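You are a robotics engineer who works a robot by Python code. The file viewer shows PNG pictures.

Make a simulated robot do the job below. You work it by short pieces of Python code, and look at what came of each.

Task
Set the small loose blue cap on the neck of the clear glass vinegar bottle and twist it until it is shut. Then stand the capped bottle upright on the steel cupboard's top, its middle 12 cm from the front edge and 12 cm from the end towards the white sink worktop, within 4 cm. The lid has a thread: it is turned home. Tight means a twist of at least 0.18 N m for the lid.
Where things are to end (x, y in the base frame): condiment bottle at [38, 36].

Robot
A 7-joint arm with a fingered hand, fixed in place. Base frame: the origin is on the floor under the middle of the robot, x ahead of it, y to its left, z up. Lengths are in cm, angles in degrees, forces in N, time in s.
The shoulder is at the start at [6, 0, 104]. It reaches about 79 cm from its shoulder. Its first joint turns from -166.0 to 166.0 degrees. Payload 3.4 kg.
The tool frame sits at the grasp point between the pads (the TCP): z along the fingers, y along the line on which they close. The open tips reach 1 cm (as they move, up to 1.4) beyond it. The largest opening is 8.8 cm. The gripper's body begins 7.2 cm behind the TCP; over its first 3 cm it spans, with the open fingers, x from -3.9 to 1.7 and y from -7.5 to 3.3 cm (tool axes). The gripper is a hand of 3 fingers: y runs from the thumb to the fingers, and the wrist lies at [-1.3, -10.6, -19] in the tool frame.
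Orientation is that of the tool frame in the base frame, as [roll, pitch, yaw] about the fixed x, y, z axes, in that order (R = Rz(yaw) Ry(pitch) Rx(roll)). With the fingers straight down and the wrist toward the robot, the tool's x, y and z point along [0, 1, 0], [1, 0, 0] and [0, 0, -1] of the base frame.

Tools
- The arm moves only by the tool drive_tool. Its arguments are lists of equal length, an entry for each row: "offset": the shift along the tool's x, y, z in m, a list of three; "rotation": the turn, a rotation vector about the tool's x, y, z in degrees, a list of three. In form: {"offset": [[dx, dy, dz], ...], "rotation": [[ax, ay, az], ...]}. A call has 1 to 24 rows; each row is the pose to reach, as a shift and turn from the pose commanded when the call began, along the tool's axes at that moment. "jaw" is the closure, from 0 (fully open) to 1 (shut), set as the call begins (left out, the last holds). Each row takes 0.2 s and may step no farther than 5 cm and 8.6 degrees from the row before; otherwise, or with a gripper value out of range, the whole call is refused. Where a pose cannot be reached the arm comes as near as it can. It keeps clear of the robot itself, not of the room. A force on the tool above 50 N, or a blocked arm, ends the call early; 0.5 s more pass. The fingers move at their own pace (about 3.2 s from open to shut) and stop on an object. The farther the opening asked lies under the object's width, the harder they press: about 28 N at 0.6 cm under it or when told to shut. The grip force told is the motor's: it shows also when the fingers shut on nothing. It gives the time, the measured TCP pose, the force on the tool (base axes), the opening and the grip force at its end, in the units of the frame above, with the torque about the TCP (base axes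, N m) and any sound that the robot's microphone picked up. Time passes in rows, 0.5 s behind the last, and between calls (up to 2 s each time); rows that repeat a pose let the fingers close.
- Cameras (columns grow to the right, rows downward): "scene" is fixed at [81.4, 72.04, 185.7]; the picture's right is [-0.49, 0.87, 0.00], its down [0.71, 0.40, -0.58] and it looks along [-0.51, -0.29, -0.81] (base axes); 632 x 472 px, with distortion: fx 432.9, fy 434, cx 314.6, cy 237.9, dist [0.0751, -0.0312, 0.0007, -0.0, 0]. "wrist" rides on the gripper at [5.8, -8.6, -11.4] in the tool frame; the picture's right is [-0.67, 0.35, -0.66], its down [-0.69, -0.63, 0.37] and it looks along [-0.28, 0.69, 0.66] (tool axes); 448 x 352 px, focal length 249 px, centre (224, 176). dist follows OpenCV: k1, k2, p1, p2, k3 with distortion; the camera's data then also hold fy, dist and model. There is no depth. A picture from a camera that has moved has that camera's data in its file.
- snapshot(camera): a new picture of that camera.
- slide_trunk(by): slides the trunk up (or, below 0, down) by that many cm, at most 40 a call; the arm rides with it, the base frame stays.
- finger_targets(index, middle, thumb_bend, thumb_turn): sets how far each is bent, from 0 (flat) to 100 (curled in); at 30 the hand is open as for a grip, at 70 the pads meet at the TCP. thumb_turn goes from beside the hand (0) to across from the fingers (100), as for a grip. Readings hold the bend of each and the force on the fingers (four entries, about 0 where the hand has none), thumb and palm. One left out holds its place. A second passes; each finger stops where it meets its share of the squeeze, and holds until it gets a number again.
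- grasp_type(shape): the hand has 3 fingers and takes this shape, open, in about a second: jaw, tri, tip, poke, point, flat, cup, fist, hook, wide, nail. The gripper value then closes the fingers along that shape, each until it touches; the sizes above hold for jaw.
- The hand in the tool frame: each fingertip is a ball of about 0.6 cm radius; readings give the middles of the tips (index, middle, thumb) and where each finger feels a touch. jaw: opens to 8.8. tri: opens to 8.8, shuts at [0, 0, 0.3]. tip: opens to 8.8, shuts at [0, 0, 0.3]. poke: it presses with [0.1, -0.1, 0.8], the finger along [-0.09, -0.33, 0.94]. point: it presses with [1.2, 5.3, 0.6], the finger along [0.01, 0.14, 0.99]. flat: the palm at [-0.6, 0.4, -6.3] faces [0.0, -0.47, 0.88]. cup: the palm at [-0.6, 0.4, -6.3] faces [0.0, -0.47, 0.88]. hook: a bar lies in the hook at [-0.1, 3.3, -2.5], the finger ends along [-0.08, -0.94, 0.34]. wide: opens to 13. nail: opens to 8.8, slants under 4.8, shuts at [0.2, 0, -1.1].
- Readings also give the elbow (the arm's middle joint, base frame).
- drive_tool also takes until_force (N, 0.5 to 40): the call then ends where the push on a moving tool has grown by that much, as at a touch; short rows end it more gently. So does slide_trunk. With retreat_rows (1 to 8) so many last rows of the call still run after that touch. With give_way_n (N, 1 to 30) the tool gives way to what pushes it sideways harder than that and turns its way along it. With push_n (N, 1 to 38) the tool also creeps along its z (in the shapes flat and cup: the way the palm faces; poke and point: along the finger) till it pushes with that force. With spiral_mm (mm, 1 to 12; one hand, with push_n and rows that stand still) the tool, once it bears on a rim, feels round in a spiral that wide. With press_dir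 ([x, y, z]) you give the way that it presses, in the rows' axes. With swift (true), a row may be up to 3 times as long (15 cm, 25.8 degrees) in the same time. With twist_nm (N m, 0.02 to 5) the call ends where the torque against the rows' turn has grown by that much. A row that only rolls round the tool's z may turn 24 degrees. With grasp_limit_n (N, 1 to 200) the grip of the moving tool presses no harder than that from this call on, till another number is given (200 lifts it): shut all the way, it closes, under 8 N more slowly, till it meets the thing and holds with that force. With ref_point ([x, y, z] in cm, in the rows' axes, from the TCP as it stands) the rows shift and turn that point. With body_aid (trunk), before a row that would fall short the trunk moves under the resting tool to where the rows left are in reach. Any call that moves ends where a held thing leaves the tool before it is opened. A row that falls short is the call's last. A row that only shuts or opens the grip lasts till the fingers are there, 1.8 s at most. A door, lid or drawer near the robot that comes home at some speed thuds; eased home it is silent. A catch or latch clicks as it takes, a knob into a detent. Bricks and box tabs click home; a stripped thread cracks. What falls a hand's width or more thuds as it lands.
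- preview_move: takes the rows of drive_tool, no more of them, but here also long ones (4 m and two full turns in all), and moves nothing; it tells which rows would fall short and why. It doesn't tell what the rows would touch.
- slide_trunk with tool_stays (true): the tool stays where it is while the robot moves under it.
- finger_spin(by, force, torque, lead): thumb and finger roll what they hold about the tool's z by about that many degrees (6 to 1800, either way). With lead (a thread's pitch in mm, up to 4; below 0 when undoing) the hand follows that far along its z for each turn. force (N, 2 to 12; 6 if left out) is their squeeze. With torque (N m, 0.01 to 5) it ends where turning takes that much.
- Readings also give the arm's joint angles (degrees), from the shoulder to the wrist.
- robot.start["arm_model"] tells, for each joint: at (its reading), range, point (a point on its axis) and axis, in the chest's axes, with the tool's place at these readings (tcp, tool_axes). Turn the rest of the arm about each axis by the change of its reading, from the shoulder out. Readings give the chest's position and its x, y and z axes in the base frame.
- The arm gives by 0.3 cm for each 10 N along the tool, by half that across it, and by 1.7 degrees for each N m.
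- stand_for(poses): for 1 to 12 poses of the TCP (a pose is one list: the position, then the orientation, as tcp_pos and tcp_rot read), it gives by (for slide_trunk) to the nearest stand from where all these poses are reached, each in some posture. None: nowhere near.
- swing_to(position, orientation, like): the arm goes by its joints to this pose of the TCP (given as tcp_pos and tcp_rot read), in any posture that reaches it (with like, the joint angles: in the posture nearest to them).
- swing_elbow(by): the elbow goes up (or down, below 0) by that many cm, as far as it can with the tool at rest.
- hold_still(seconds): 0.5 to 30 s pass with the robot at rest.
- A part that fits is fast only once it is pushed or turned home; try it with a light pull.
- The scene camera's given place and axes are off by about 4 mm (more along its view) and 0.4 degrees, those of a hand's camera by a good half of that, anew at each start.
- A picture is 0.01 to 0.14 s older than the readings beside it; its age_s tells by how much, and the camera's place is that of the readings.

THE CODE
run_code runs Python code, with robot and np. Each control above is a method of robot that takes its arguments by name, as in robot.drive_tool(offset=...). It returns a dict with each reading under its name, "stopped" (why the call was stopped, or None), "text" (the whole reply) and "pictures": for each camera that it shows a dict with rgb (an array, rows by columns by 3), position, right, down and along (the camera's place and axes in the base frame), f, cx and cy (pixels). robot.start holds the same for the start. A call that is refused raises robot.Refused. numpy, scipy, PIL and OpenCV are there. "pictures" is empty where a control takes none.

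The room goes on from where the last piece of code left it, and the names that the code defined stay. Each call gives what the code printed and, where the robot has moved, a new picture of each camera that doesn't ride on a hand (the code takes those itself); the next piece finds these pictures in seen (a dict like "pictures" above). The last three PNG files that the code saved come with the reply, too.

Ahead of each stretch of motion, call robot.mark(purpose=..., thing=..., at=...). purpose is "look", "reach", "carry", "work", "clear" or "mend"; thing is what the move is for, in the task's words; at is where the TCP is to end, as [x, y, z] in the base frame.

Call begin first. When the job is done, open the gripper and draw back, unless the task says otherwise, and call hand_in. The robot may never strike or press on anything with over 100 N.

Request:
begin()

```text
The code runs in /workdir/runs/start0.
time: 0.0
tcp_pos: [31.0, 22.22, 132.24]
tcp_rot: [-179.9, 0.2, 90.0]
contact_force: [0.4, 0.4, -0.8]
moment: [0.02, 0.0, 0.0]
gripper_width: 8.76
grasp_force: 0.1
shape: jaw
bend: [30.0, 30.0, 30.0, 97.0]
finger forces: [0.0, 0.1, 0.0, 0.0, 0.1, 0.0]
fingertips: [[0.54, 4.77, 0.21], [-0.87, 4.95, 0.26], [-0.03, -4.96, 0.11]]
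joint angles: [-56.1, -2.6, -0.7, 56.7, -30.3, 101.0, 42.8]
elbow: [7.4, 1.96, 130.38]
trunk travel left (down, up): [-51.3, 7.7]
chest position: [-0.09, 0.16, 104.01]
chest axes: [[1.0, 0.0, 0.0007], [0.0, 1.0, -0.0008], [-0.0007, 0.0008, 1.0]]
at 0 s; pictures: scene
```

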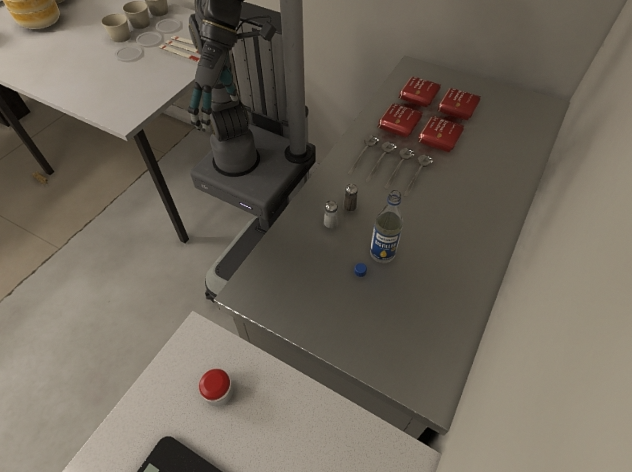

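```python
import numpy as np, cv2
from PIL import Image
print({k:v for k,v in robot.start.items() if k not in('pictures','text')})
s=robot.snapshot(camera='scene'); w=robot.snapshot(camera='wrist')
print(s.keys())
sc=s['pictures']['scene']; wr=w['pictures']['wrist']
print({k:v for k,v in sc.items() if k!='rgb'}); print({k:v for k,v in wr.items() if k!='rgb'})
Image.fromarray(sc['rgb']).resize((1580,1180),Image.LANCZOS).save('scene.png')
Image.fromarray(sc['rgb'][170:300,300:430]).resize((1040,1040),Image.BICUBIC).save('crop.png')
Image.fromarray(wr['rgb']).resize((896,704),Image.LANCZOS).save('wrist.png')
```

```text
{'stopped': None, 'time': 0.0, 'tcp_pos': [31.0, 22.22, 132.24], 'tcp_rot': [-179.9, 0.2, 90.0], 'contact_force': [0.4, 0.4, -0.8], 'moment': [0.02, 0.0, 0.0], 'gripper_width': 8.76, 'grasp_force': 0.1, 'shape': 'jaw', 'bend': [30.0, 30.0, 30.0, 97.0], 'finger forces': [0.0, 0.1, 0.0, 0.0, 0.1, 0.0], 'fingertips': [[0.54, 4.77, 0.21], [-0.87, 4.95, 0.26], [-0.03, -4.96, 0.11]], 'joint angles': [-56.1, -2.6, -0.7, 56.7, -30.3, 101.0, 42.8], 'elbow': [7.4, 1.96, 130.38], 'trunk travel left (down, up)': [-51.3, 7.7], 'chest position': [-0.09, 0.16, 104.01], 'chest axes': [[1.0, 0.0, 0.0007], [0.0, 1.0, -0.0008], [-0.0007, 0.0008, 1.0]], 'arm_model': {'at': [-56.13, -2.56, -0.73, 56.7, -30.34, 100.98, 42.79], 'range': [[-164.0, 164.0], [-84.0, 118.0], [-147.0, 147.0], [2.0, 147.0], [-164.0, 164.0], [-115.0, 115.0], [-172.0, 172.0]], 'point': [[6.06, -0.07, -15.32], [6.07, -0.09, 0.03], [5.88, -0.38, 7.84], [7.39, 1.74, 26.2], [10.83, 6.71, 34.8], [20.57, 20.79, 47.17], [24.78, 20.8, 41.58]], 'axis': [[-0.0007, 0.0008, -1.0], [-0.8303, 0.5574, 0.001], [-0.0242, -0.0379, 0.999], [-0.8231, 0.5679, 0.0016], [0.461, 0.6665, 0.5859], [-0.5428, 0.7341, -0.4079], [0.6014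, 0.0007, -0.799]], 'slides': [False, False, False, False, False, False, False], 'tcp': [31.15, 22.07, 28.19], 'tool_axes': [[-0.0001, 1.0, 0.0008], [1.0, 0.0001, -0.0006], [-0.0006, 0.0008, -1.0]]}}
dict_keys(['stopped', 'text', 'taken', 'pictures'])
{'position': array([ 81.4 ,  72.04, 185.7 ]), 'right': array([-0.4912,  0.8711,  0.    ]), 'down': array([ 0.7085,  0.3995, -0.5818]), 'along': array([-0.5068, -0.2857, -0.8134]), 'f': 432.9, 'cx': 314.6, 'cy': 237.9, 'fy': 434.0, 'dist': array([ 0.0751, -0.0312,  0.0007, -0.    ,  0.    ]), 'model': 'radial', 'age_s': 0.124}
{'position': array([ 22.41,  28.18, 143.53]), 'right': array([ 0.3486, -0.6693,  0.6561]), 'down': array([-0.6298, -0.6857, -0.3648]), 'along': array([ 0.6941, -0.2861, -0.6606]), 'f': 248.9, 'cx': 224.0, 'cy': 176.0, 'age_s': 0.033}
at 0 s; pictures: scene.png, crop.png, wrist.png
```

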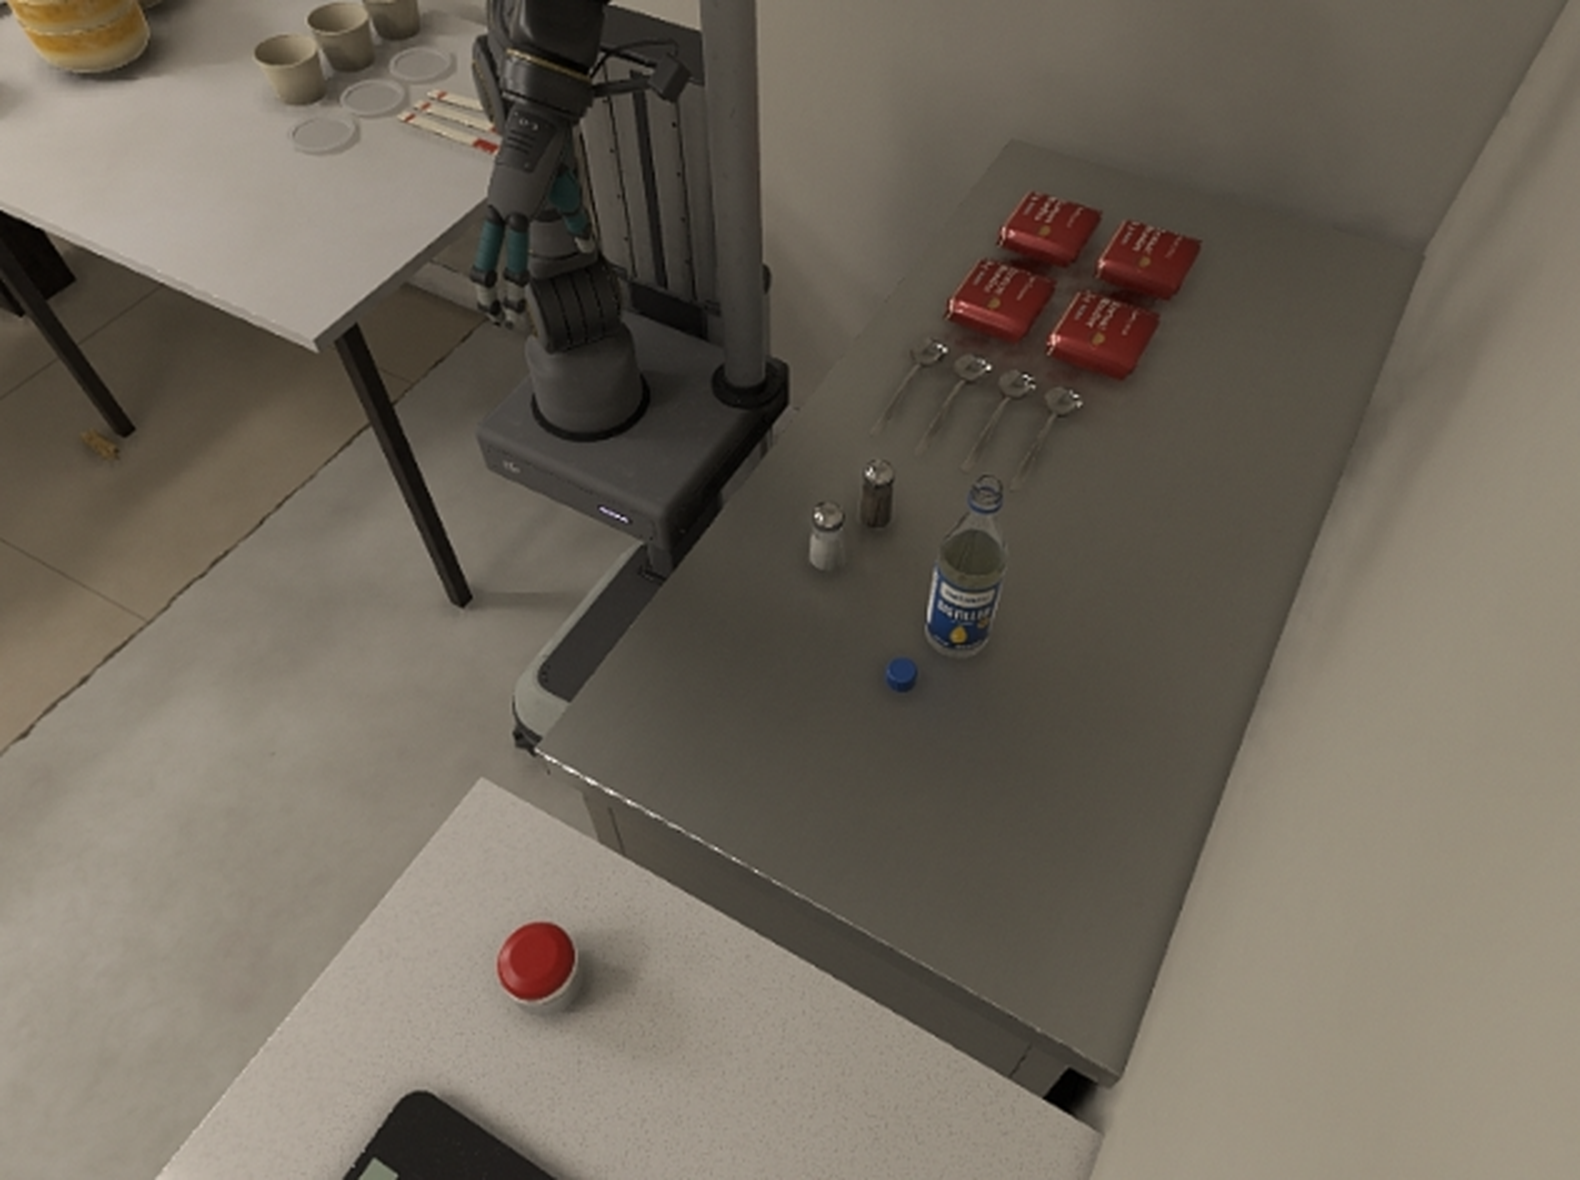

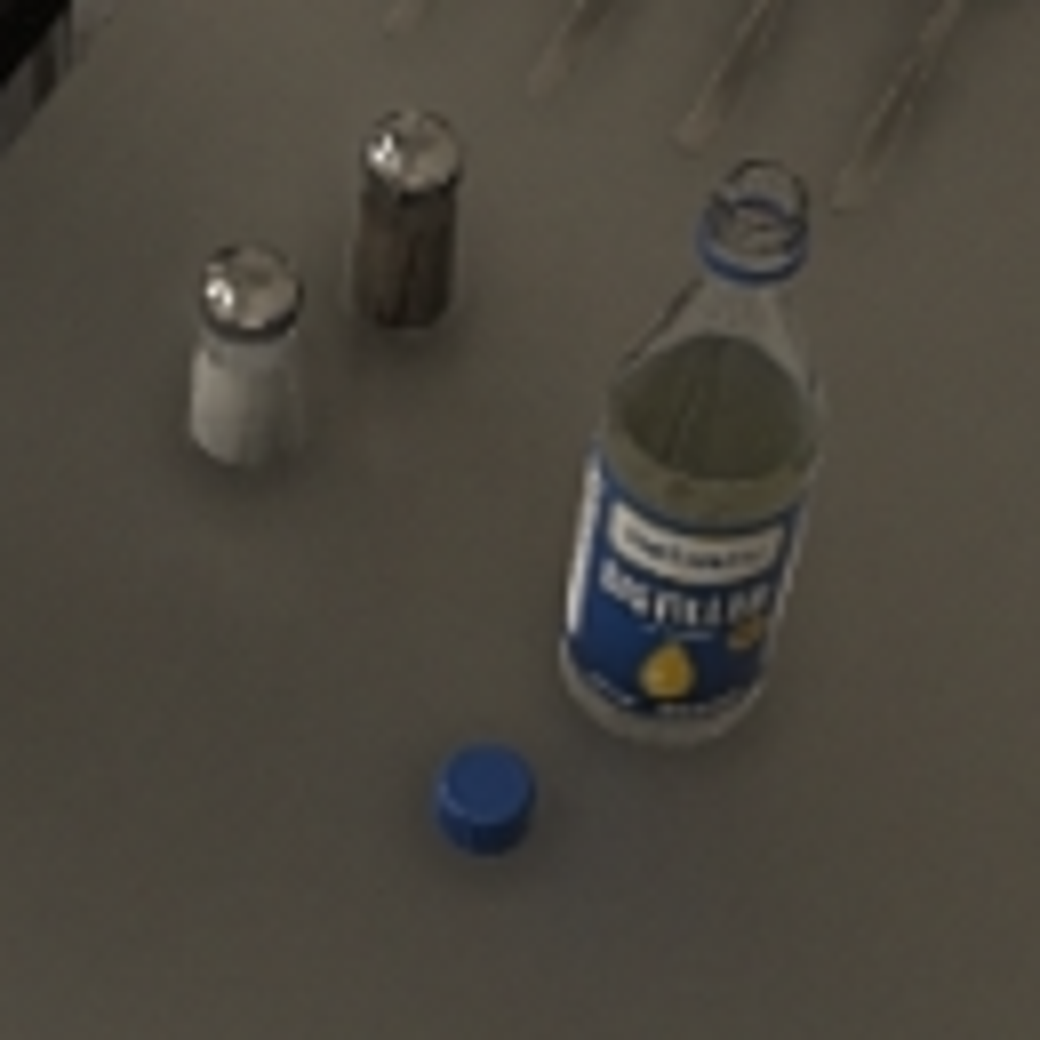

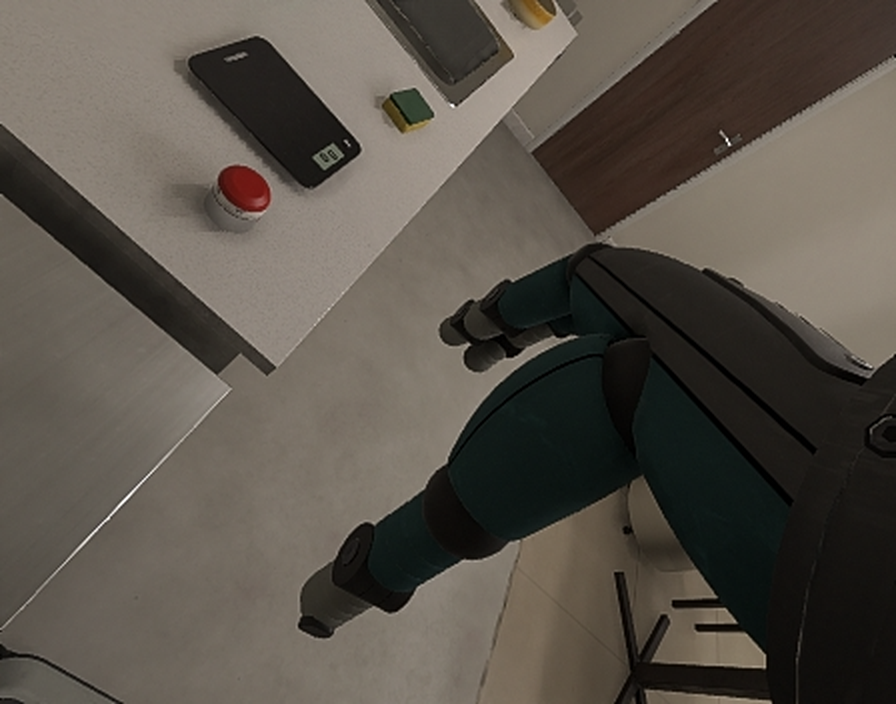

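```python
from scipy.spatial.transform import Rotation as Rot
def ray(c,u,v):
    K=np.array([[c['f'],0,c['cx']],[0,c.get('fy',c['f']),c['cy']],[0,0,1.]])
    d=np.array(c.get('dist',np.zeros(5)),float)
    p=cv2.undistortPoints(np.array([[[u,v]]],float),K,d)[0,0]
    r=p[0]*np.array(c['right'])+p[1]*np.array(c['down'])+np.array(c['along'])
    return np.array(c['position'],float),r/np.linalg.norm(r)
def onz(c,u,v,z):
    o,r=ray(c,u,v); return o+r*(z-o[2])/r[2]
def proj(c,P):
    P=np.atleast_2d(P)-np.array(c['position'])
    X=np.stack([P@c['right'],P@c['down'],P@c['along']],1)
    K=np.array([[c['f'],0,c['cx']],[0,c.get('fy',c['f']),c['cy']],[0,0,1.]])
    d=np.array(c.get('dist',np.zeros(5)),float)
    return cv2.projectPoints(X,np.zeros(3),np.zeros(3),K,d)[0][:,0]
def tri(rs):
    A=np.zeros((3,3));b=np.zeros(3)
    for o,r in rs:
        M=np.eye(3)-np.outer(r,r);A+=M;b+=M@o
    p=np.linalg.solve(A,b)
    return p,[np.linalg.norm(np.cross(p-o,r)) for o,r in rs]
np.set_printoptions(precision=2,suppress=True)
print(tri([ray(sc,537/2.5-.5,750/2.5-.5),ray(wr,231/2-.5,388/2-.5)]))
print(tri([ray(sc,482/2.5-.5,777/2.5-.5),ray(wr,275/2-.5,370/2-.5)]))
print(tri([ray(sc,538/2.5-.5,959/2.5-.5),ray(wr,244/2-.5,187/2-.5)]))
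for z in (80,83,85,87,90):
    print(z,[onz(sc,u/2.5-.5,v/2.5-.5,z) for u,v in [(537,750),(1120,1075),(1424,255),(1010,140)]], onz(sc,300+486/8-.5,170+785/8-.5,z+1.7))
```

```text
(array([49.91, 25.91, 89.66]), [np.float64(0.01032687496891956), np.float64(0.010326874968923365)])
(array([54.95, 23.59, 90.36]), [np.float64(0.1549241534823434), np.float64(0.1549241534823528)])
(array([67.04, 40.82, 96.17]), [np.float64(0.1599484260642709), np.float64(0.15994842606425969)])
80 [array([46.74, 21.28, 80.  ]), array([46.87, 86.89, 80.  ]), array([-86. ,  87.2,  80. ]), array([-84.87,  21.25,  80.  ])] [19.22 51.73 81.7 ]
83 [array([47.72, 22.72, 83.  ]), array([47.85, 86.47, 83.  ]), array([-81.25,  86.77,  83.  ]), array([-80.15,  22.69,  83.  ])] [21.02 52.31 84.7 ]
85 [array([48.38, 23.68, 85.  ]), array([48.51, 86.19, 85.  ]), array([-78.08,  86.48,  85.  ]), array([-77.  ,  23.65,  85.  ])] [22.21 52.7  86.7 ]
87 [array([49.04, 24.64, 87.  ]), array([49.16, 85.91, 87.  ]), array([-74.91,  86.19,  87.  ]), array([-73.86,  24.62,  87.  ])] [23.41 53.1  88.7 ]
90 [array([50.02, 26.08, 90.  ]), array([50.14, 85.49, 90.  ]), array([-70.16,  85.76,  90.  ]), array([-69.14,  26.06,  90.  ])] [25.2  53.68 91.7 ]
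at 0 s; pictures: none, as the robot has not moved
```

```python
ZT=89.8
def cp(u,v): return (300+u/8-.5,170+v/8-.5)
for z in (106,108,110,111,112,114): print(z,onz(sc,*cp(765,195),z), 'ring',onz(sc,*cp(752,240),z-2))
print('base',onz(sc,*cp(665,660),ZT), 'front', onz(sc,*cp(650,748),ZT))
print('salt',onz(sc,*cp(243,422),ZT),'pepper',onz(sc,*cp(402,288),ZT))
for z in (96,98,100): print(onz(sc,*cp(252,285),z),onz(sc,*cp(412,150),z))
def circ(c,r,z,n=60):
    t=np.linspace(0,2*np.pi,n); return np.stack([c[0]+r*np.cos(t),c[1]+r*np.sin(t),0*t+z],1)
def overlay(c,curves,box,scale,name,gain=1.0):
    x0,y0,x1,y1=box
    im=np.array(Image.fromarray(c['rgb'][y0:y1,x0:x1]).resize(((x1-x0)*scale,(y1-y0)*scale),Image.BICUBIC))
    im=np.clip(im.astype(float)*gain,0,255).astype(np.uint8)
    for cv in curves:
        p=(proj(c,cv)+.5-[x0,y0])*scale
        for q in p: cv2.circle(im,(int(round(q[0])),int(round(q[1]))),1,(255,40,40),-1)
    Image.fromarray(im).save(name)
b=onz(sc,*cp(665,660),ZT); cap=onz(sc,*cp(487,785),ZT+1.7)
overlay(sc,[circ(b,3.4,ZT),circ(b,1.2,ZT+20),circ(cap,1.55,ZT),circ(cap,1.55,ZT+1.7)],(335,180,420,290),10,'ov.png',1.7)
```

```text
106 [ 10.68  54.66 106.  ] ring [ 10.79  54.6  104.  ]
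108 [ 12.45  55.09 108.  ] ring [ 12.52  55.03 106.  ]
110 [ 14.23  55.53 110.  ] ring [ 14.25  55.46 108.  ]
111 [ 15.11  55.75 111.  ] ring [ 15.11  55.67 109.  ]
112 [ 16.    55.96 112.  ] ring [ 15.98  55.88 110.  ]
114 [ 17.78  56.4  114.  ] ring [ 17.71  56.31 112.  ]
base [16.77 56.35 89.8 ] front [20.16 57.34 89.8 ]
salt [14.88 39.44 89.8 ] pepper [ 6.73 41.55 89.8 ]
[13.92 39.06 96.  ] [ 5.86 41.03 96.  ]
[15.42 39.8  98.  ] [ 7.55 41.72 98.  ]
[ 16.93  40.54 100.  ] [  9.23  42.41 100.  ]
at 0 s; pictures: ov.png
```

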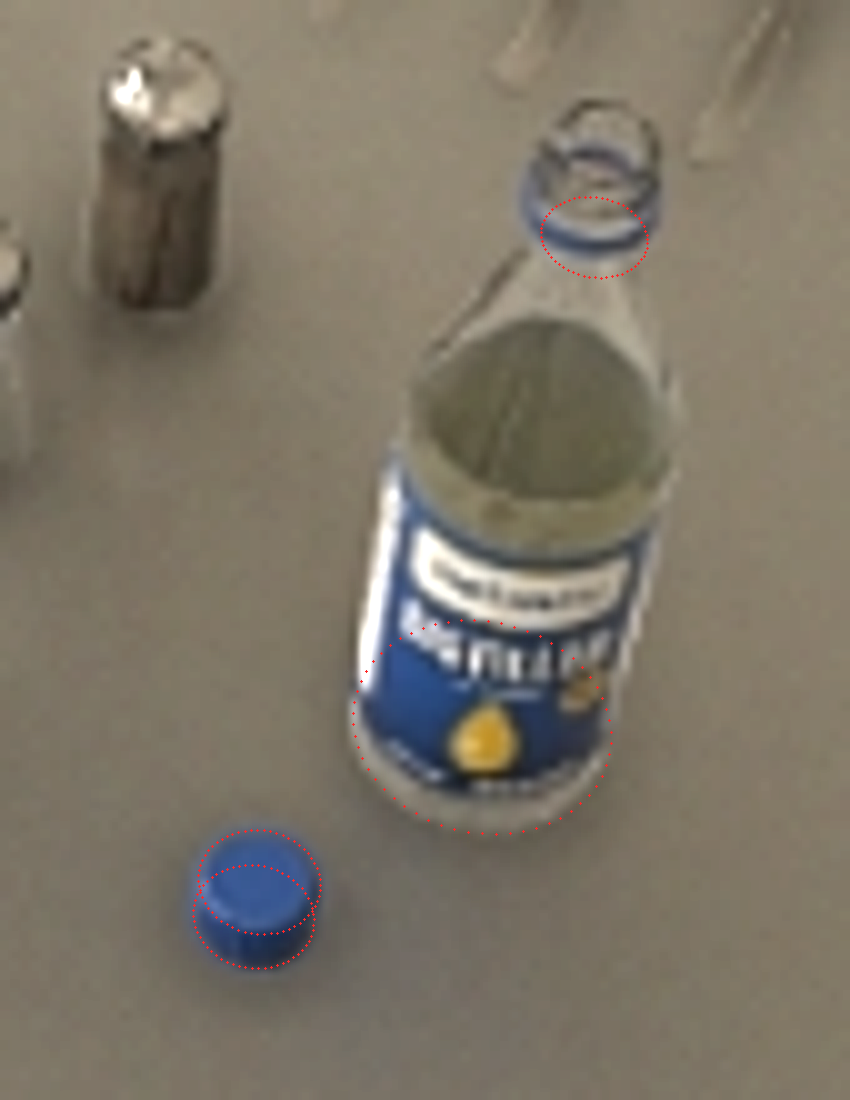

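```python
am=robot.start['arm_model']
Q0=np.array(am['at']);PT=np.array(am['point']);AX=np.array(am['axis']);RG=np.array(am['range'])
def fk(q):
    R=np.eye(3);t=np.zeros(3);pts=[]
    for i in range(7):
        pts.append(R@PT[i]+t)
        Ri=Rot.from_rotvec(AX[i]/np.linalg.norm(AX[i])*np.radians(q[i]-Q0[i])).as_matrix()
        t=R@(PT[i]-Ri@PT[i])+t;R=R@Ri
    return R@np.array(am['tcp'])+t,R@np.array(am['tool_axes']).T,np.array(pts)
for e in (2,10,20,30,40,56.7):
    q=Q0.copy();q[3]=e;p,R,pts=fk(q);print(e,np.linalg.norm(pts[5]-pts[1]),R.T@(pts[5]-p))
# heading h = direction of tool y; yaw = h+90
for name,P in (('cap',[25.1,53.6,91]),('neck',[16.7,56.2,112.5]),('above',[16.7,56.2,117]),('goal',[38,37,112.5])):
    out=[]
    for h in range(-10,171,10):
        r=robot.stand_for(poses=[P+[180,0,h+90]])
        out.append((h,r.get('by')))
    print(name,out)
print(r)
```

```text
2 57.212451341340426 [ -1.26 -10.59 -18.97]
10 57.48273624755032 [ -1.26 -10.59 -18.97]
20 57.429708095328714 [ -1.26 -10.59 -18.97]
30 56.94290716531136 [ -1.26 -10.59 -18.97]
40 56.026124159105954 [ -1.26 -10.59 -18.97]
56.7 53.557483137279704 [ -1.26 -10.59 -18.97]
cap [(-10, None), (0, 0.0), (10, 0.0), (20, 0.0), (30, 0.0), (40, 0.0), (50, 0.0), (60, 0.0), (70, 0.0), (80, 0.0), (90, 0.0), (100, 0.0), (110, 0.0), (120, 0.0), (130, 0.0), (140, None), (150, None), (160, None), (170, None)]
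neck [(-10, None), (0, None), (10, None), (20, None), (30, None), (40, None), (50, None), (60, 0.0), (70, 0.0), (80, 0.0), (90, 0.0), (100, None), (110, None), (120, None), (130, None), (140, None), (150, None), (160, None), (170, None)]
above [(-10, None), (0, None), (10, None), (20, None), (30, None), (40, None), (50, None), (60, None), (70, None), (80, None), (90, None), (100, None), (110, None), (120, None), (130, None), (140, None), (150, None), (160, None), (170, None)]
goal [(-10, 0.0), (0, 0.0), (10, 0.0), (20, 0.0), (30, 0.0), (40, 0.0), (50, 0.0), (60, 0.0), (70, 0.0), (80, 0.0), (90, 0.0), (100, 0.0), (110, 0.0), (120, None), (130, None), (140, None), (150, None), (160, None), (170, None)]
{'stopped': None, 'text': 'by: None', 'by': None, 'pictures': {}}
at 0 s; pictures: scene
```

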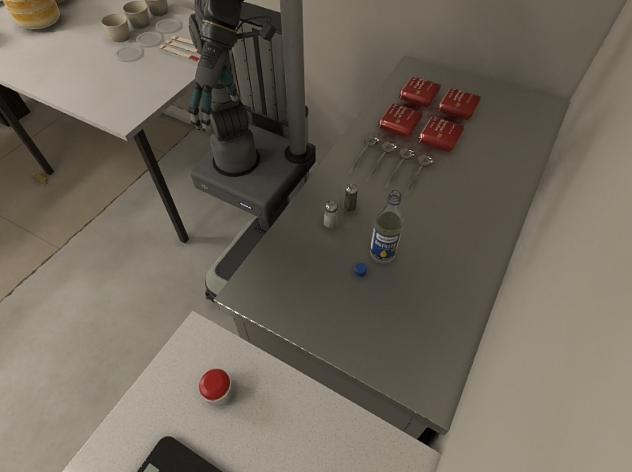

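```python
from scipy.optimize import least_squares
def Rh(h): return Rot.from_euler('xyz',[180,0,h+90],degrees=True).as_matrix()
def ik(P,R,chest,q0=Q0,w=0.002):
    def f(q):
        p,Rq,_=fk(q)
        return np.r_[p+chest-P,Rot.from_matrix(Rq@R.T).as_rotvec()*30,w*(q-q0)]
    r=least_squares(f,np.clip(q0,RG[:,0]+.1,RG[:,1]-.1),bounds=(RG[:,0],RG[:,1]))
    return r.x,np.linalg.norm(r.fun[:6])
for dz in (0,7):
    ch=np.array([-.09,.16,104+dz])
    for name,P in (('cap',[25.1,53.6,91]),('neck',[16.7,56.2,112.5]),('above',[16.7,56.2,116])):
        print(dz,name)
        for h in range(20,141,15):
            q,e=ik(np.array(P),Rh(h),ch,np.array([-78,40,0,40,0,80,40.]))
            print('  ',h,q.round(0),round(e,2),(fk(q)[2][3]+ch).round(0))
```

```text
0 cap
   20 [-93.  45. -23.  73. -22.  46.  72.] 0.0 [  6.  21. 120.]
   35 [-90.  40. -20.  81. -21.  35.  58.] 0.0 [  7.  19. 122.]
   50 [-82.  37. -12.  85. -18.  26.  38.] 0.0 [  9.  18. 123.]
   65 [-67.  36.   4.  86. -13.  22.  15.] 0.0 [ 13.  17. 123.]
   80 [-51.  38.  21.  84.  -9.  24.  -9.] 0.0 [ 17.  15. 122.]
   95 [-41.  44.  34.  79.  -5.  30. -31.] 0.0 [ 20.  15. 121.]
   110 [-38.  50.  38.  71.  -1.  40. -51.] 0.0 [ 22.  15. 119.]
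   125 [-41.  56.  37.  60.   4.  53. -68.] 0.0 [ 22.  17. 116.]
   140 [-47.  63.  32.  43.   8.  70. -81.] 0.0 [ 21.  19. 113.]
0 neck
   20 [-91.  55. -17.  14. -19.  94.  59.] 0.57 [  7.  23. 116.]
   35 [-91.  40. -12.  38. -20.  77.  49.] 0.0 [  6.  20. 122.]
   50 [-87.  33.  -6.  49. -18.  67.  36.] 0.0 [  7.  17. 124.]
   65 [-81.  30.   1.  54. -11.  61.  18.] 0.0 [  9.  16. 125.]
   80 [-73.  30.   7.  54.  -3.  59.  -1.] 0.0 [ 10.  16. 125.]
   95 [-67.  34.  14.  49.   4.  63. -19.] 0.0 [ 12.  16. 124.]
   110 [-64.  41.  19.  38.   8.  72. -35.] 0.0 [ 14.  18. 122.]
   125 [-67.  55.  18.  14.  13.  88. -48.] 0.59 [ 14.  22. 116.]
   140 [-66.  56.  20.  14.  17.  93. -61.] 2.5 [ 15.  22. 116.]
0 above
   20 [-92.  52. -18.  14. -18.  95.  57.] 1.98 [  6.  23. 118.]
   35 [-89.  50. -13.  14. -16.  90.  44.] 0.42 [  7.  22. 118.]
   50 [-87.  39.  -7.  34. -15.  76.  32.] 0.0 [  8.  19. 122.]
   65 [-81.  34.  -0.  41. -10.  69.  16.] 0.0 [  9.  17. 124.]
   80 [-75.  34.   6.  41.  -3.  68.  -1.] 0.0 [ 10.  17. 124.]
   95 [-70.  39.  12.  34.   4.  73. -18.] 0.0 [ 12.  18. 122.]
   110 [-70.  50.  14.  14.  10.  85. -33.] 0.44 [ 13.  21. 118.]
   125 [-67.  52.  17.  14.  15.  89. -47.] 2.0 [ 14.  21. 118.]
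   140 [-66.  53.  19.  14.  18.  94. -60.] 3.88 [ 14.  21. 117.]
7 cap
   20 [-96.  54. -27.  75. -18.  38.  75.] 0.0 [  5.  23. 124.]
   35 [-94.  49. -26.  82. -16.  26.  59.] 0.0 [  6.  22. 126.]
   50 [-86.  45. -17.  86. -15.  17.  40.] 0.0 [  9.  21. 127.]
   65 [-69.  43.   1.  87. -16.  13.  20.] 0.0 [ 13.  19. 128.]
   80 [-51.  47.  22.  85. -18.  15.  -3.] 0.0 [ 18.  17. 127.]
   95 [-39.  53.  37.  81. -16.  22. -26.] 0.0 [ 22.  16. 124.]
   110 [-36.  60.  43.  73. -10.  33. -49.] 0.0 [ 24.  16. 122.]
   125 [-39.  64.  41.  62.  -2.  46. -69.] 0.0 [ 24.  17. 120.]
   140 [-46.  70.  35.  46.   5.  63. -85.] 0.0 [ 22.  20. 117.]
7 neck
   20 [-96.  44. -16.  46. -23.  76.  68.] 0.0 [  5.  20. 128.]
   35 [-93.  36. -11.  59. -24.  63.  57.] 0.0 [  6.  18. 130.]
   50 [-88.  31.  -6.  66. -21.  53.  42.] 0.0 [  7.  16. 132.]
   65 [-80.  28.   1.  70. -14.  47.  22.] 0.0 [  9.  15. 132.]
   80 [-71.  29.   9.  70.  -4.  45.  -0.] 0.0 [ 10.  15. 132.]
   95 [-63.  32.  17.  66.   4.  48. -21.] 0.0 [ 12.  15. 132.]
   110 [-58.  37.  24.  59.   8.  56. -39.] 0.0 [ 14.  16. 130.]
   125 [-58.  45.  27.  46.  10.  68. -53.] 0.0 [ 16.  18. 127.]
   140 [-66.  62.  22.  14.  15.  90. -65.] 0.17 [ 15.  23. 120.]
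7 above
   20 [-94.  47. -16.  34. -21.  84.  64.] 0.0 [  5.  21. 126.]
   35 [-92.  37. -11.  50. -22.  70.  53.] 0.0 [  6.  18. 130.]
   50 [-87.  31.  -5.  59. -19.  60.  39.] 0.0 [  7.  16. 132.]
   65 [-80.  29.   1.  63. -13.  53.  20.] 0.0 [  9.  15. 132.]
   80 [-72.  29.   8.  63.  -4.  52.  -1.] 0.0 [ 10.  15. 132.]
   95 [-65.  32.  15.  59.   4.  55. -20.] 0.0 [ 12.  15. 131.]
   110 [-61.  38.  21.  50.   9.  63. -37.] 0.0 [ 14.  17. 130.]
   125 [-62.  48.  23.  33.  11.  77. -51.] 0.0 [ 15.  20. 126.]
   140 [-66.  59.  20.  14.  16.  91. -63.] 1.26 [ 15.  22. 122.]
at 0 s; pictures: none, as the robot has not moved
```

```python
CP=np.array([31.0,22.22,132.24]);CR=Rh(0)
LOG=[]
def show(r):
    print({k:r.get(k) for k in ('stopped','time','tcp_pos','tcp_rot','contact_force','moment','gripper_width','grasp_force','finger forces','fingertips','joint angles')})
def rows(poses):
    return dict(offset=[list(map(float,CR.T@(np.array(p)-CP)/100)) for p,R in poses],
                rotation=[list(map(float,Rot.from_matrix(CR.T@R).as_rotvec(degrees=True))) for p,R in poses])
def drive(poses,**kw):
    global CP,CR,last
    r=robot.drive_tool(**rows(poses),**kw); last=r; LOG.append(r)
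    CP=np.array(poses[-1][0],float);CR=poses[-1][1]
    print(r['text']); return r
def ease(n): 
    t=np.arange(1,n+1)/n; return (1-np.cos(np.pi*t))/2
def bez(pts,s):
    pts=[np.array(p,float) for p in pts]
    while len(pts)>1: pts=[a*(1-s)+b*s for a,b in zip(pts[:-1],pts[1:])]
    return pts[0]
poses=[(bez([CP,[29,40,128],[26,49,114]],s),Rh(90*s)) for s in ease(18)]
pv=robot.preview_move(**rows(poses));print(pv['text'])
print(robot.preview_move(**rows([poses[-1],([25.1,53.6,97],Rh(90)),([25.1,53.6,91.5],Rh(90))]))['text'])
robot.mark(purpose='reach',thing='small loose blue cap',at=[25.1,53.6,91.6])
r=drive(poses,jaw=0.35)
w1=robot.snapshot(camera='wrist')['pictures']['wrist']; r1=r
overlay(w1,[circ([16.7,56.2],3.4,ZT),circ([16.7,56.2],1.2,112.8),circ(cap,1.55,ZT),circ(cap,1.55,ZT+1.7)],(0,0,448,352),3,'w1.png',1.4)
```

```text
every row is in reach
fingertips at the last pose, as now bent (base frame): [[25.6, 53.9, 113.7], [27.0, 54.0, 113.6], [26.1, 44.0, 113.8]]
every row is in reach
fingertips at the last pose, as now bent (base frame): [[24.7, 58.5, 91.2], [26.1, 58.6, 91.1], [25.2, 48.6, 91.3]]
time: 5.0
tcp_pos: [26.1, 48.87, 113.93]
tcp_rot: [-180.0, 0.2, 179.9]
contact_force: [0.2, 0.0, 0.6]
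moment: [-0.02, 0.0, -0.03]
gripper_width: 5.76
grasp_force: 0.0
shape: jaw
bend: [44.0, 44.0, 45.0, 99.0]
finger forces: [0.0, 0.0, 0.0, 0.1, 0.0, 0.0]
fingertips: [[0.46, 3.42, 0.38], [-0.87, 3.46, 0.3], [0.03, -3.52, 0.21]]
joint angles: [-50.9, 23.0, 14.9, 62.1, 11.3, 62.5, -29.3]
elbow: [13.68, 10.95, 126.71]
joints allow a turn about the tool's z of: [90.0, -30.0]
trunk travel left (down, up): [-51.3, 7.7]
chest position: [-0.07, 0.19, 104.01]
chest axes: [[1.0, 0.0, 0.0005], [0.0, 1.0, -0.0012], [-0.0005, 0.0012, 1.0]]
at 5 s; pictures: scene, w1.png
```

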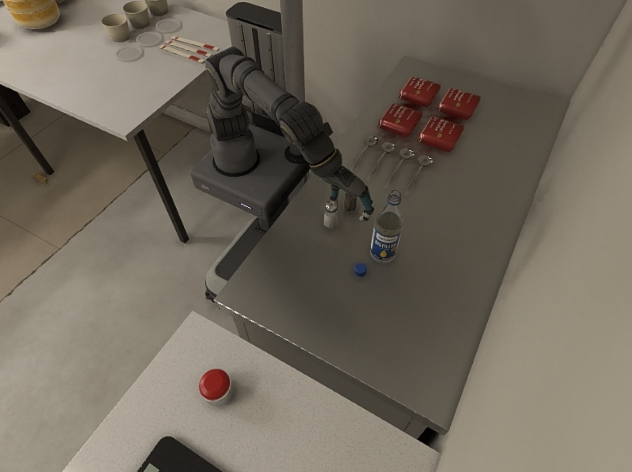

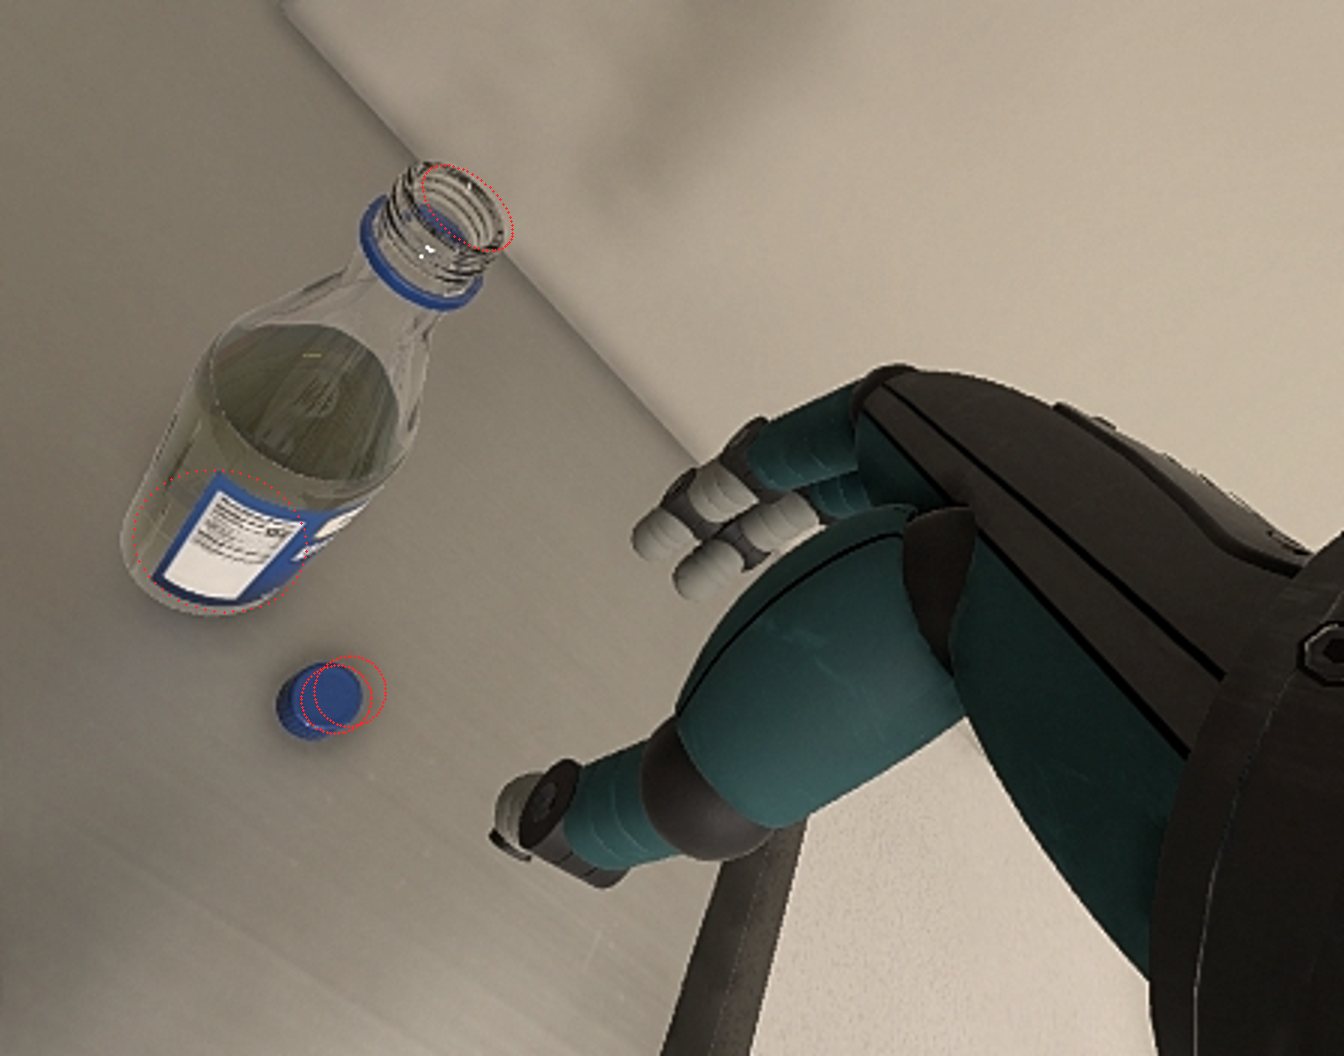

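```python
s1=seen['scene']
print('cap',tri([ray(sc,*cp(487,783)),ray(w1,329/3-.5,696/3-.5)]))
print('neck',tri([ray(sc,*cp(765,195)),ray(w1,457/3-.5,207/3-.5)]))
print('ring',tri([ray(sc,*cp(752,240)),ray(w1,422/3-.5,252/3-.5)]))
def Rof(r): return Rot.from_euler('xyz',r['tcp_rot'],degrees=True).as_matrix()
def tips(r): return np.array(r['tcp_pos'])+np.array(r['fingertips'])@Rof(r).T
def ball(c,p,rad=.6):
    d=p-c['position'];d/=np.linalg.norm(d);a=np.cross(d,[0,0,1]);a/=np.linalg.norm(a);b=np.cross(d,a)
    t=np.linspace(0,2*np.pi,30)[:,None];return p+rad*(np.cos(t)*a+np.sin(t)*b)
overlay(w1,[ball(w1,p) for p in tips(r1)],(80,140,280,310),6,'a.png',1.4)
overlay(s1,[ball(s1,p) for p in tips(r1)],(310,170,410,290),9,'b.png',1.7)
overlay(w1,[],(105,40,185,120),12,'c.png',1.4)
```

```text
cap (array([24.54, 53.36, 90.58]), [np.float64(0.13020292464649696), np.float64(0.1302029246464917)])
neck (array([ 16.5,  56.1, 112.6]), [np.float64(0.02214568925209815), np.float64(0.022145689252112473)])
ring (array([ 16.5 ,  56.05, 110.71]), [np.float64(0.07357689500804786), np.float64(0.07357689500805493)])
at 5 s; pictures: a.png, b.png, c.png
```

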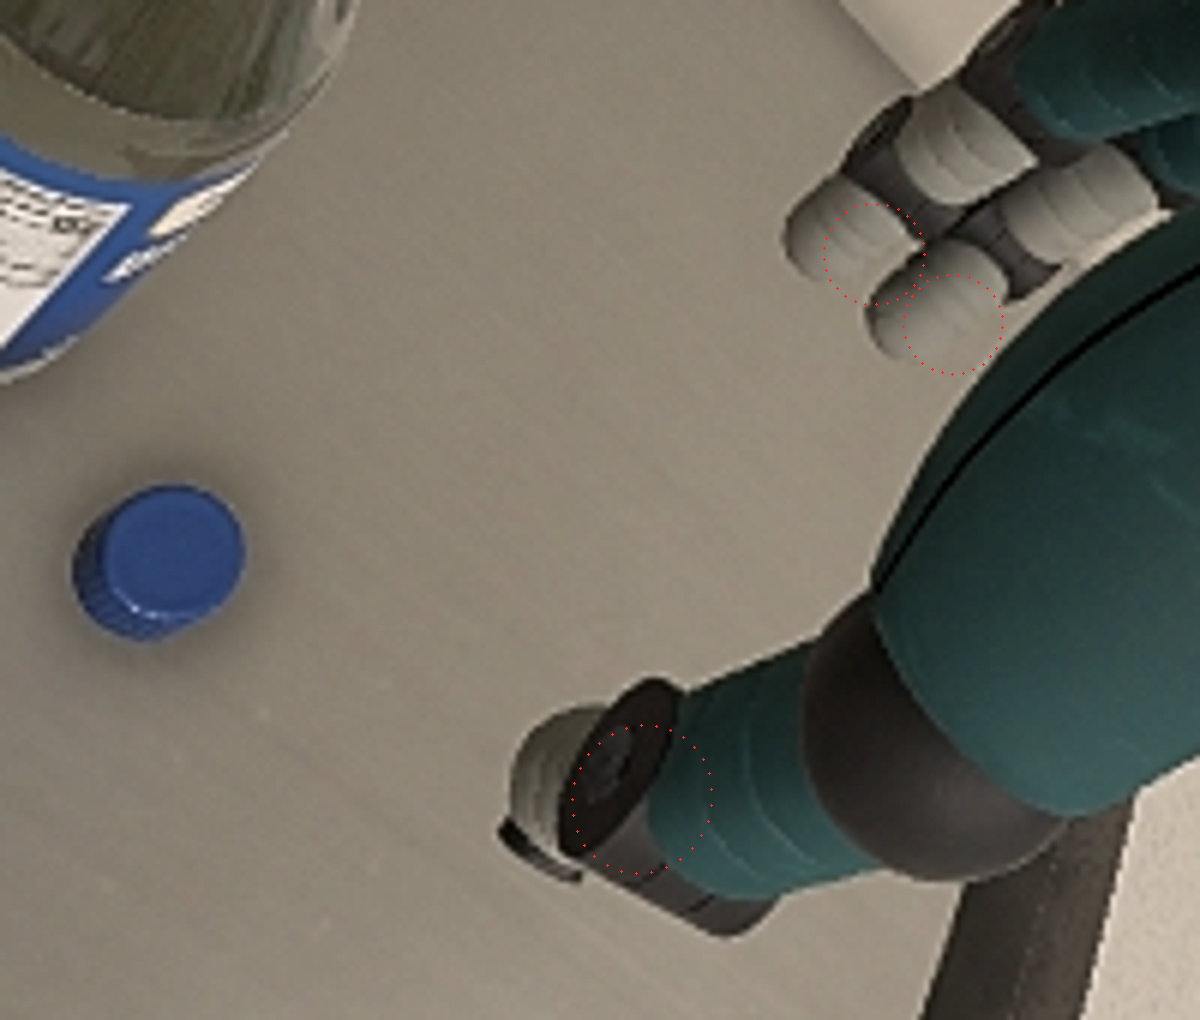

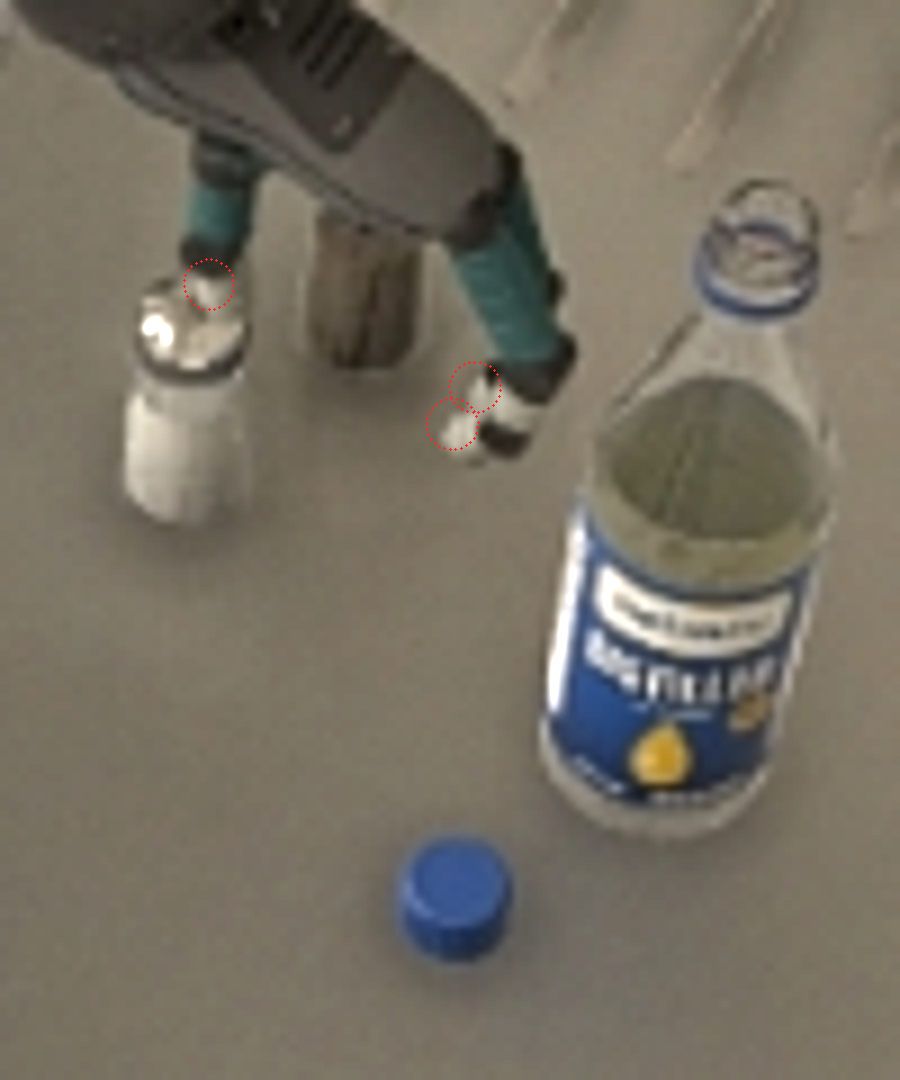

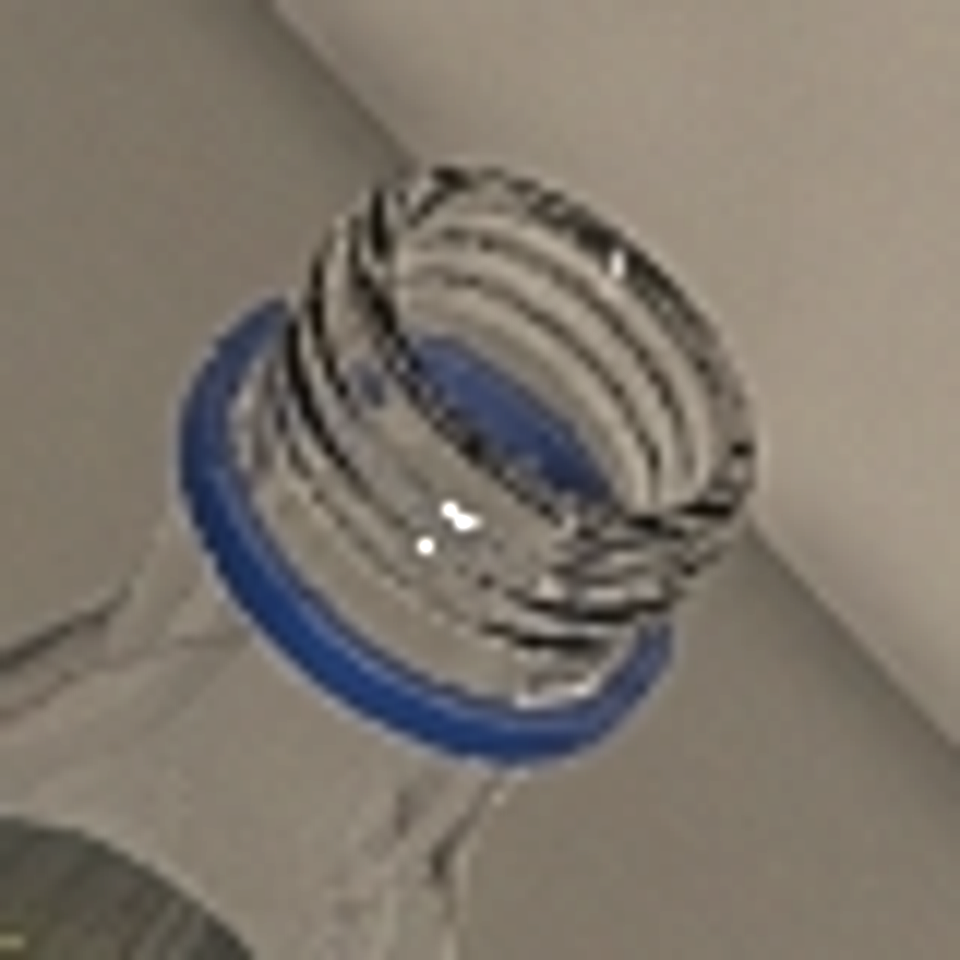

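```python
poses=[(bez([CP,[24.6,53.2,104],[24.4,53.3,93.8]],s),Rh(90)) for s in ease(11)]
r2=drive(poses)
w2=robot.snapshot(camera='wrist')['pictures']['wrist']
cap=np.array([24.54,53.36,90.58])
overlay(w2,[circ([16.5,56.1],3.4,88.8),circ(cap,1.55,88.8),circ(cap,1.55,90.58)],(0,0,448,352),3,'w2.png',1.4)
```

```text
time: 7.8
tcp_pos: [24.57, 53.4, 93.45]
tcp_rot: [-180.0, 0.2, 179.9]
contact_force: [0.9, 0.3, 1.0]
moment: [0.02, 0.01, 0.0]
gripper_width: 5.76
grasp_force: 0.1
shape: jaw
bend: [44.0, 44.0, 45.0, 99.0]
finger forces: [0.0, 0.0, 0.0, 0.0, 0.0, 0.0]
fingertips: [[0.46, 3.42, 0.38], [-0.87, 3.46, 0.3], [0.03, -3.52, 0.21]]
joint angles: [-54.4, 35.7, 15.2, 81.8, 12.5, 30.2, -34.8]
elbow: [15.64, 15.42, 123.44]
joints allow a turn about the tool's z of: [110.0, -60.0]
trunk travel left (down, up): [-51.3, 7.7]
chest position: [-0.07, 0.21, 104.06]
chest axes: [[1.0, 0.0, 0.0005], [0.0, 1.0, -0.0014], [-0.0005, 0.0014, 1.0]]
at 8 s; pictures: scene, w2.png
```

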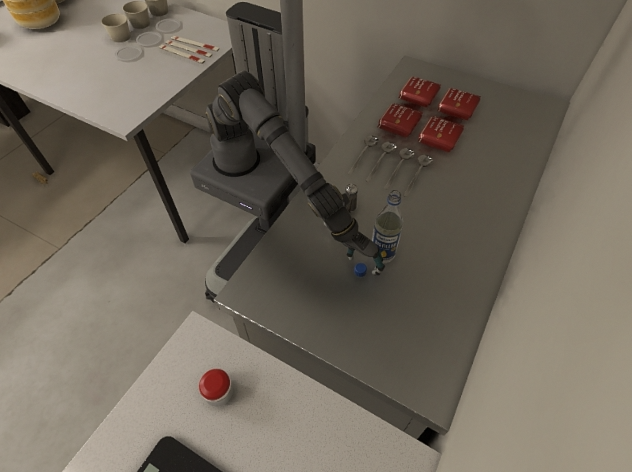

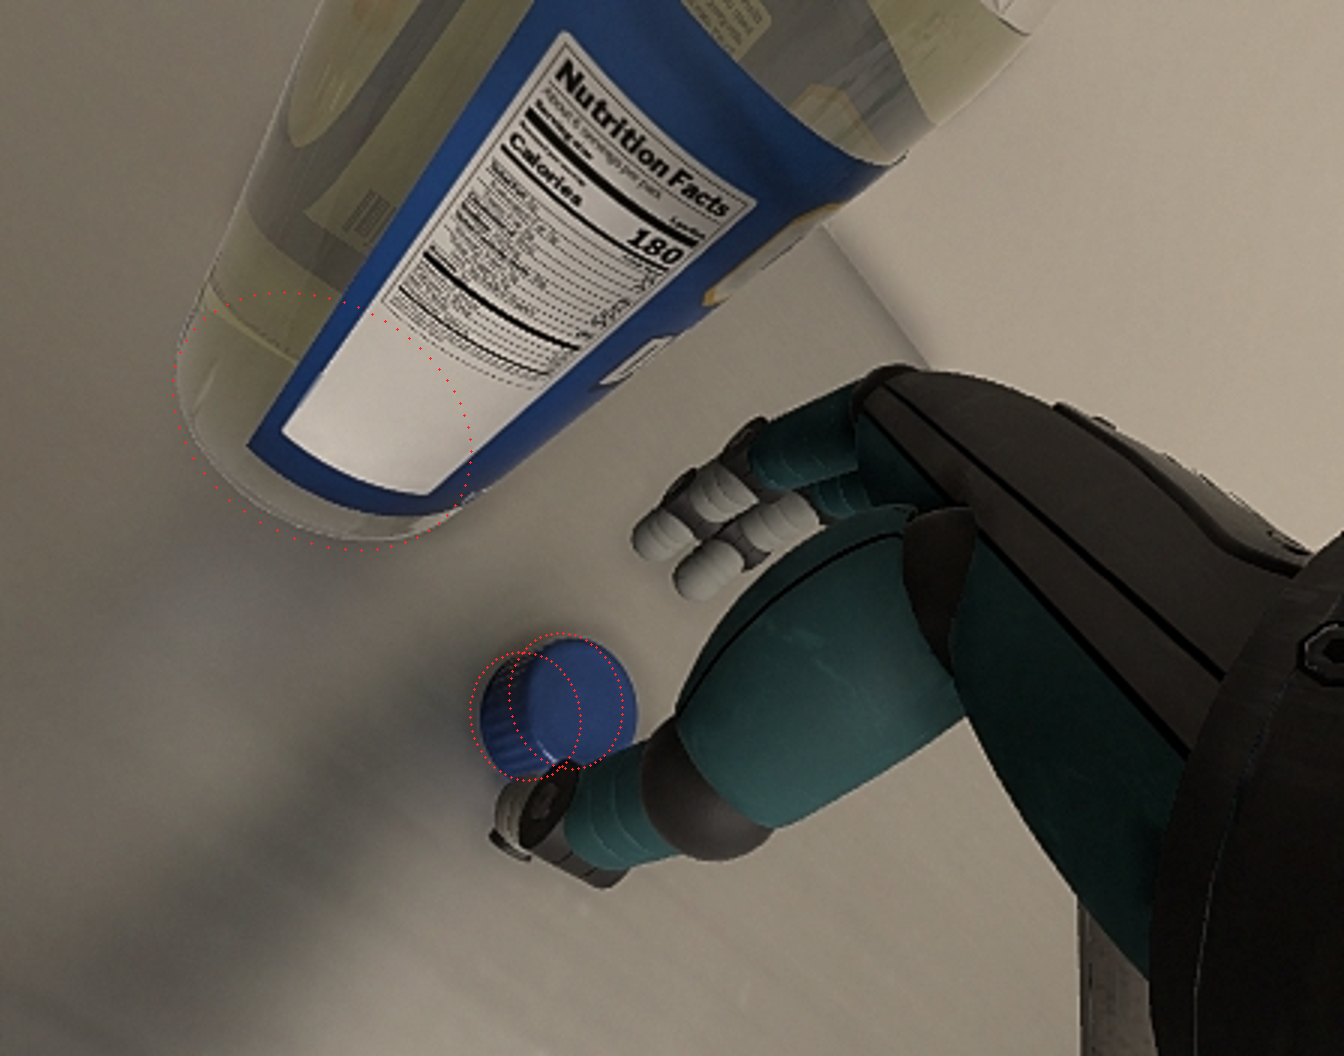

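```python
from scipy.spatial import ConvexHull
def blue_edge(c,box,excl=None,th=None,S=6):
    x0,y0,x1,y1=box
    im=np.array(Image.fromarray(c['rgb'][y0:y1,x0:x1]).resize(((x1-x0)*S,(y1-y0)*S),Image.BICUBIC)).astype(float)
    d=im[...,2]-im[...,0]
    if th is None: th=(np.percentile(d,10)+np.median(d[d>15]))/2
    cs,_=cv2.findContours((d>th).astype(np.uint8),cv2.RETR_EXTERNAL,cv2.CHAIN_APPROX_NONE)
    k=max(cs,key=cv2.contourArea)[::4,0]
    p=(k+.5)/S-.5+[x0,y0]
    if excl is not None: p=p[~excl(p)]
    return p
def hull_d(c,pts3,e):
    H=ConvexHull(proj(c,pts3)); return (e@H.equations[:,:2].T+H.equations[:,2]).max(1)
def capm(x): return np.r_[circ(x,x[4],x[2]),circ(x,x[4],x[2]+x[3]-.1),circ(x,x[4]-.1,x[2]+x[3])]
e1=blue_edge(w1,(85,212,130,255)); e2=blue_edge(w2,(150,200,220,268),lambda p:(p[:,1]>243)&(p[:,0]>168)); e0=blue_edge(sc,(348,258,373,282))
f=lambda x:np.r_[hull_d(w1,capm(x),e1),hull_d(w2,capm(x),e2)]
R_=least_squares(f,[24.6,53.4,89,1.8,1.55],loss='soft_l1');print(R_.x,R_.fun.std());xc=R_.x
f=lambda x:np.r_[hull_d(w1,capm(x),e1),hull_d(w2,capm(x),e2),hull_d(sc,capm(x),e0+x[5:7])]
R_=least_squares(f,[24.6,53.4,89,1.8,1.55,0,0],loss='soft_l1');print(R_.x,R_.fun.std());xc=R_.x
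overlay(w2,[capm(xc)],(140,190,240,290),9,'a.png',1.6)
s2=seen['scene']
overlay(s2,[ball(s2,p) for p in tips(r2)]+[capm(xc)],(330,225,400,295),13,'b.png',1.9)
```

```text
[24.52 52.74 89.89  2.02  1.42] 2.2623302120085826
[24.52 52.74 89.91  1.99  1.43 -1.93 -3.3 ] 2.0910788089734744
at 8 s; pictures: a.png, b.png
```

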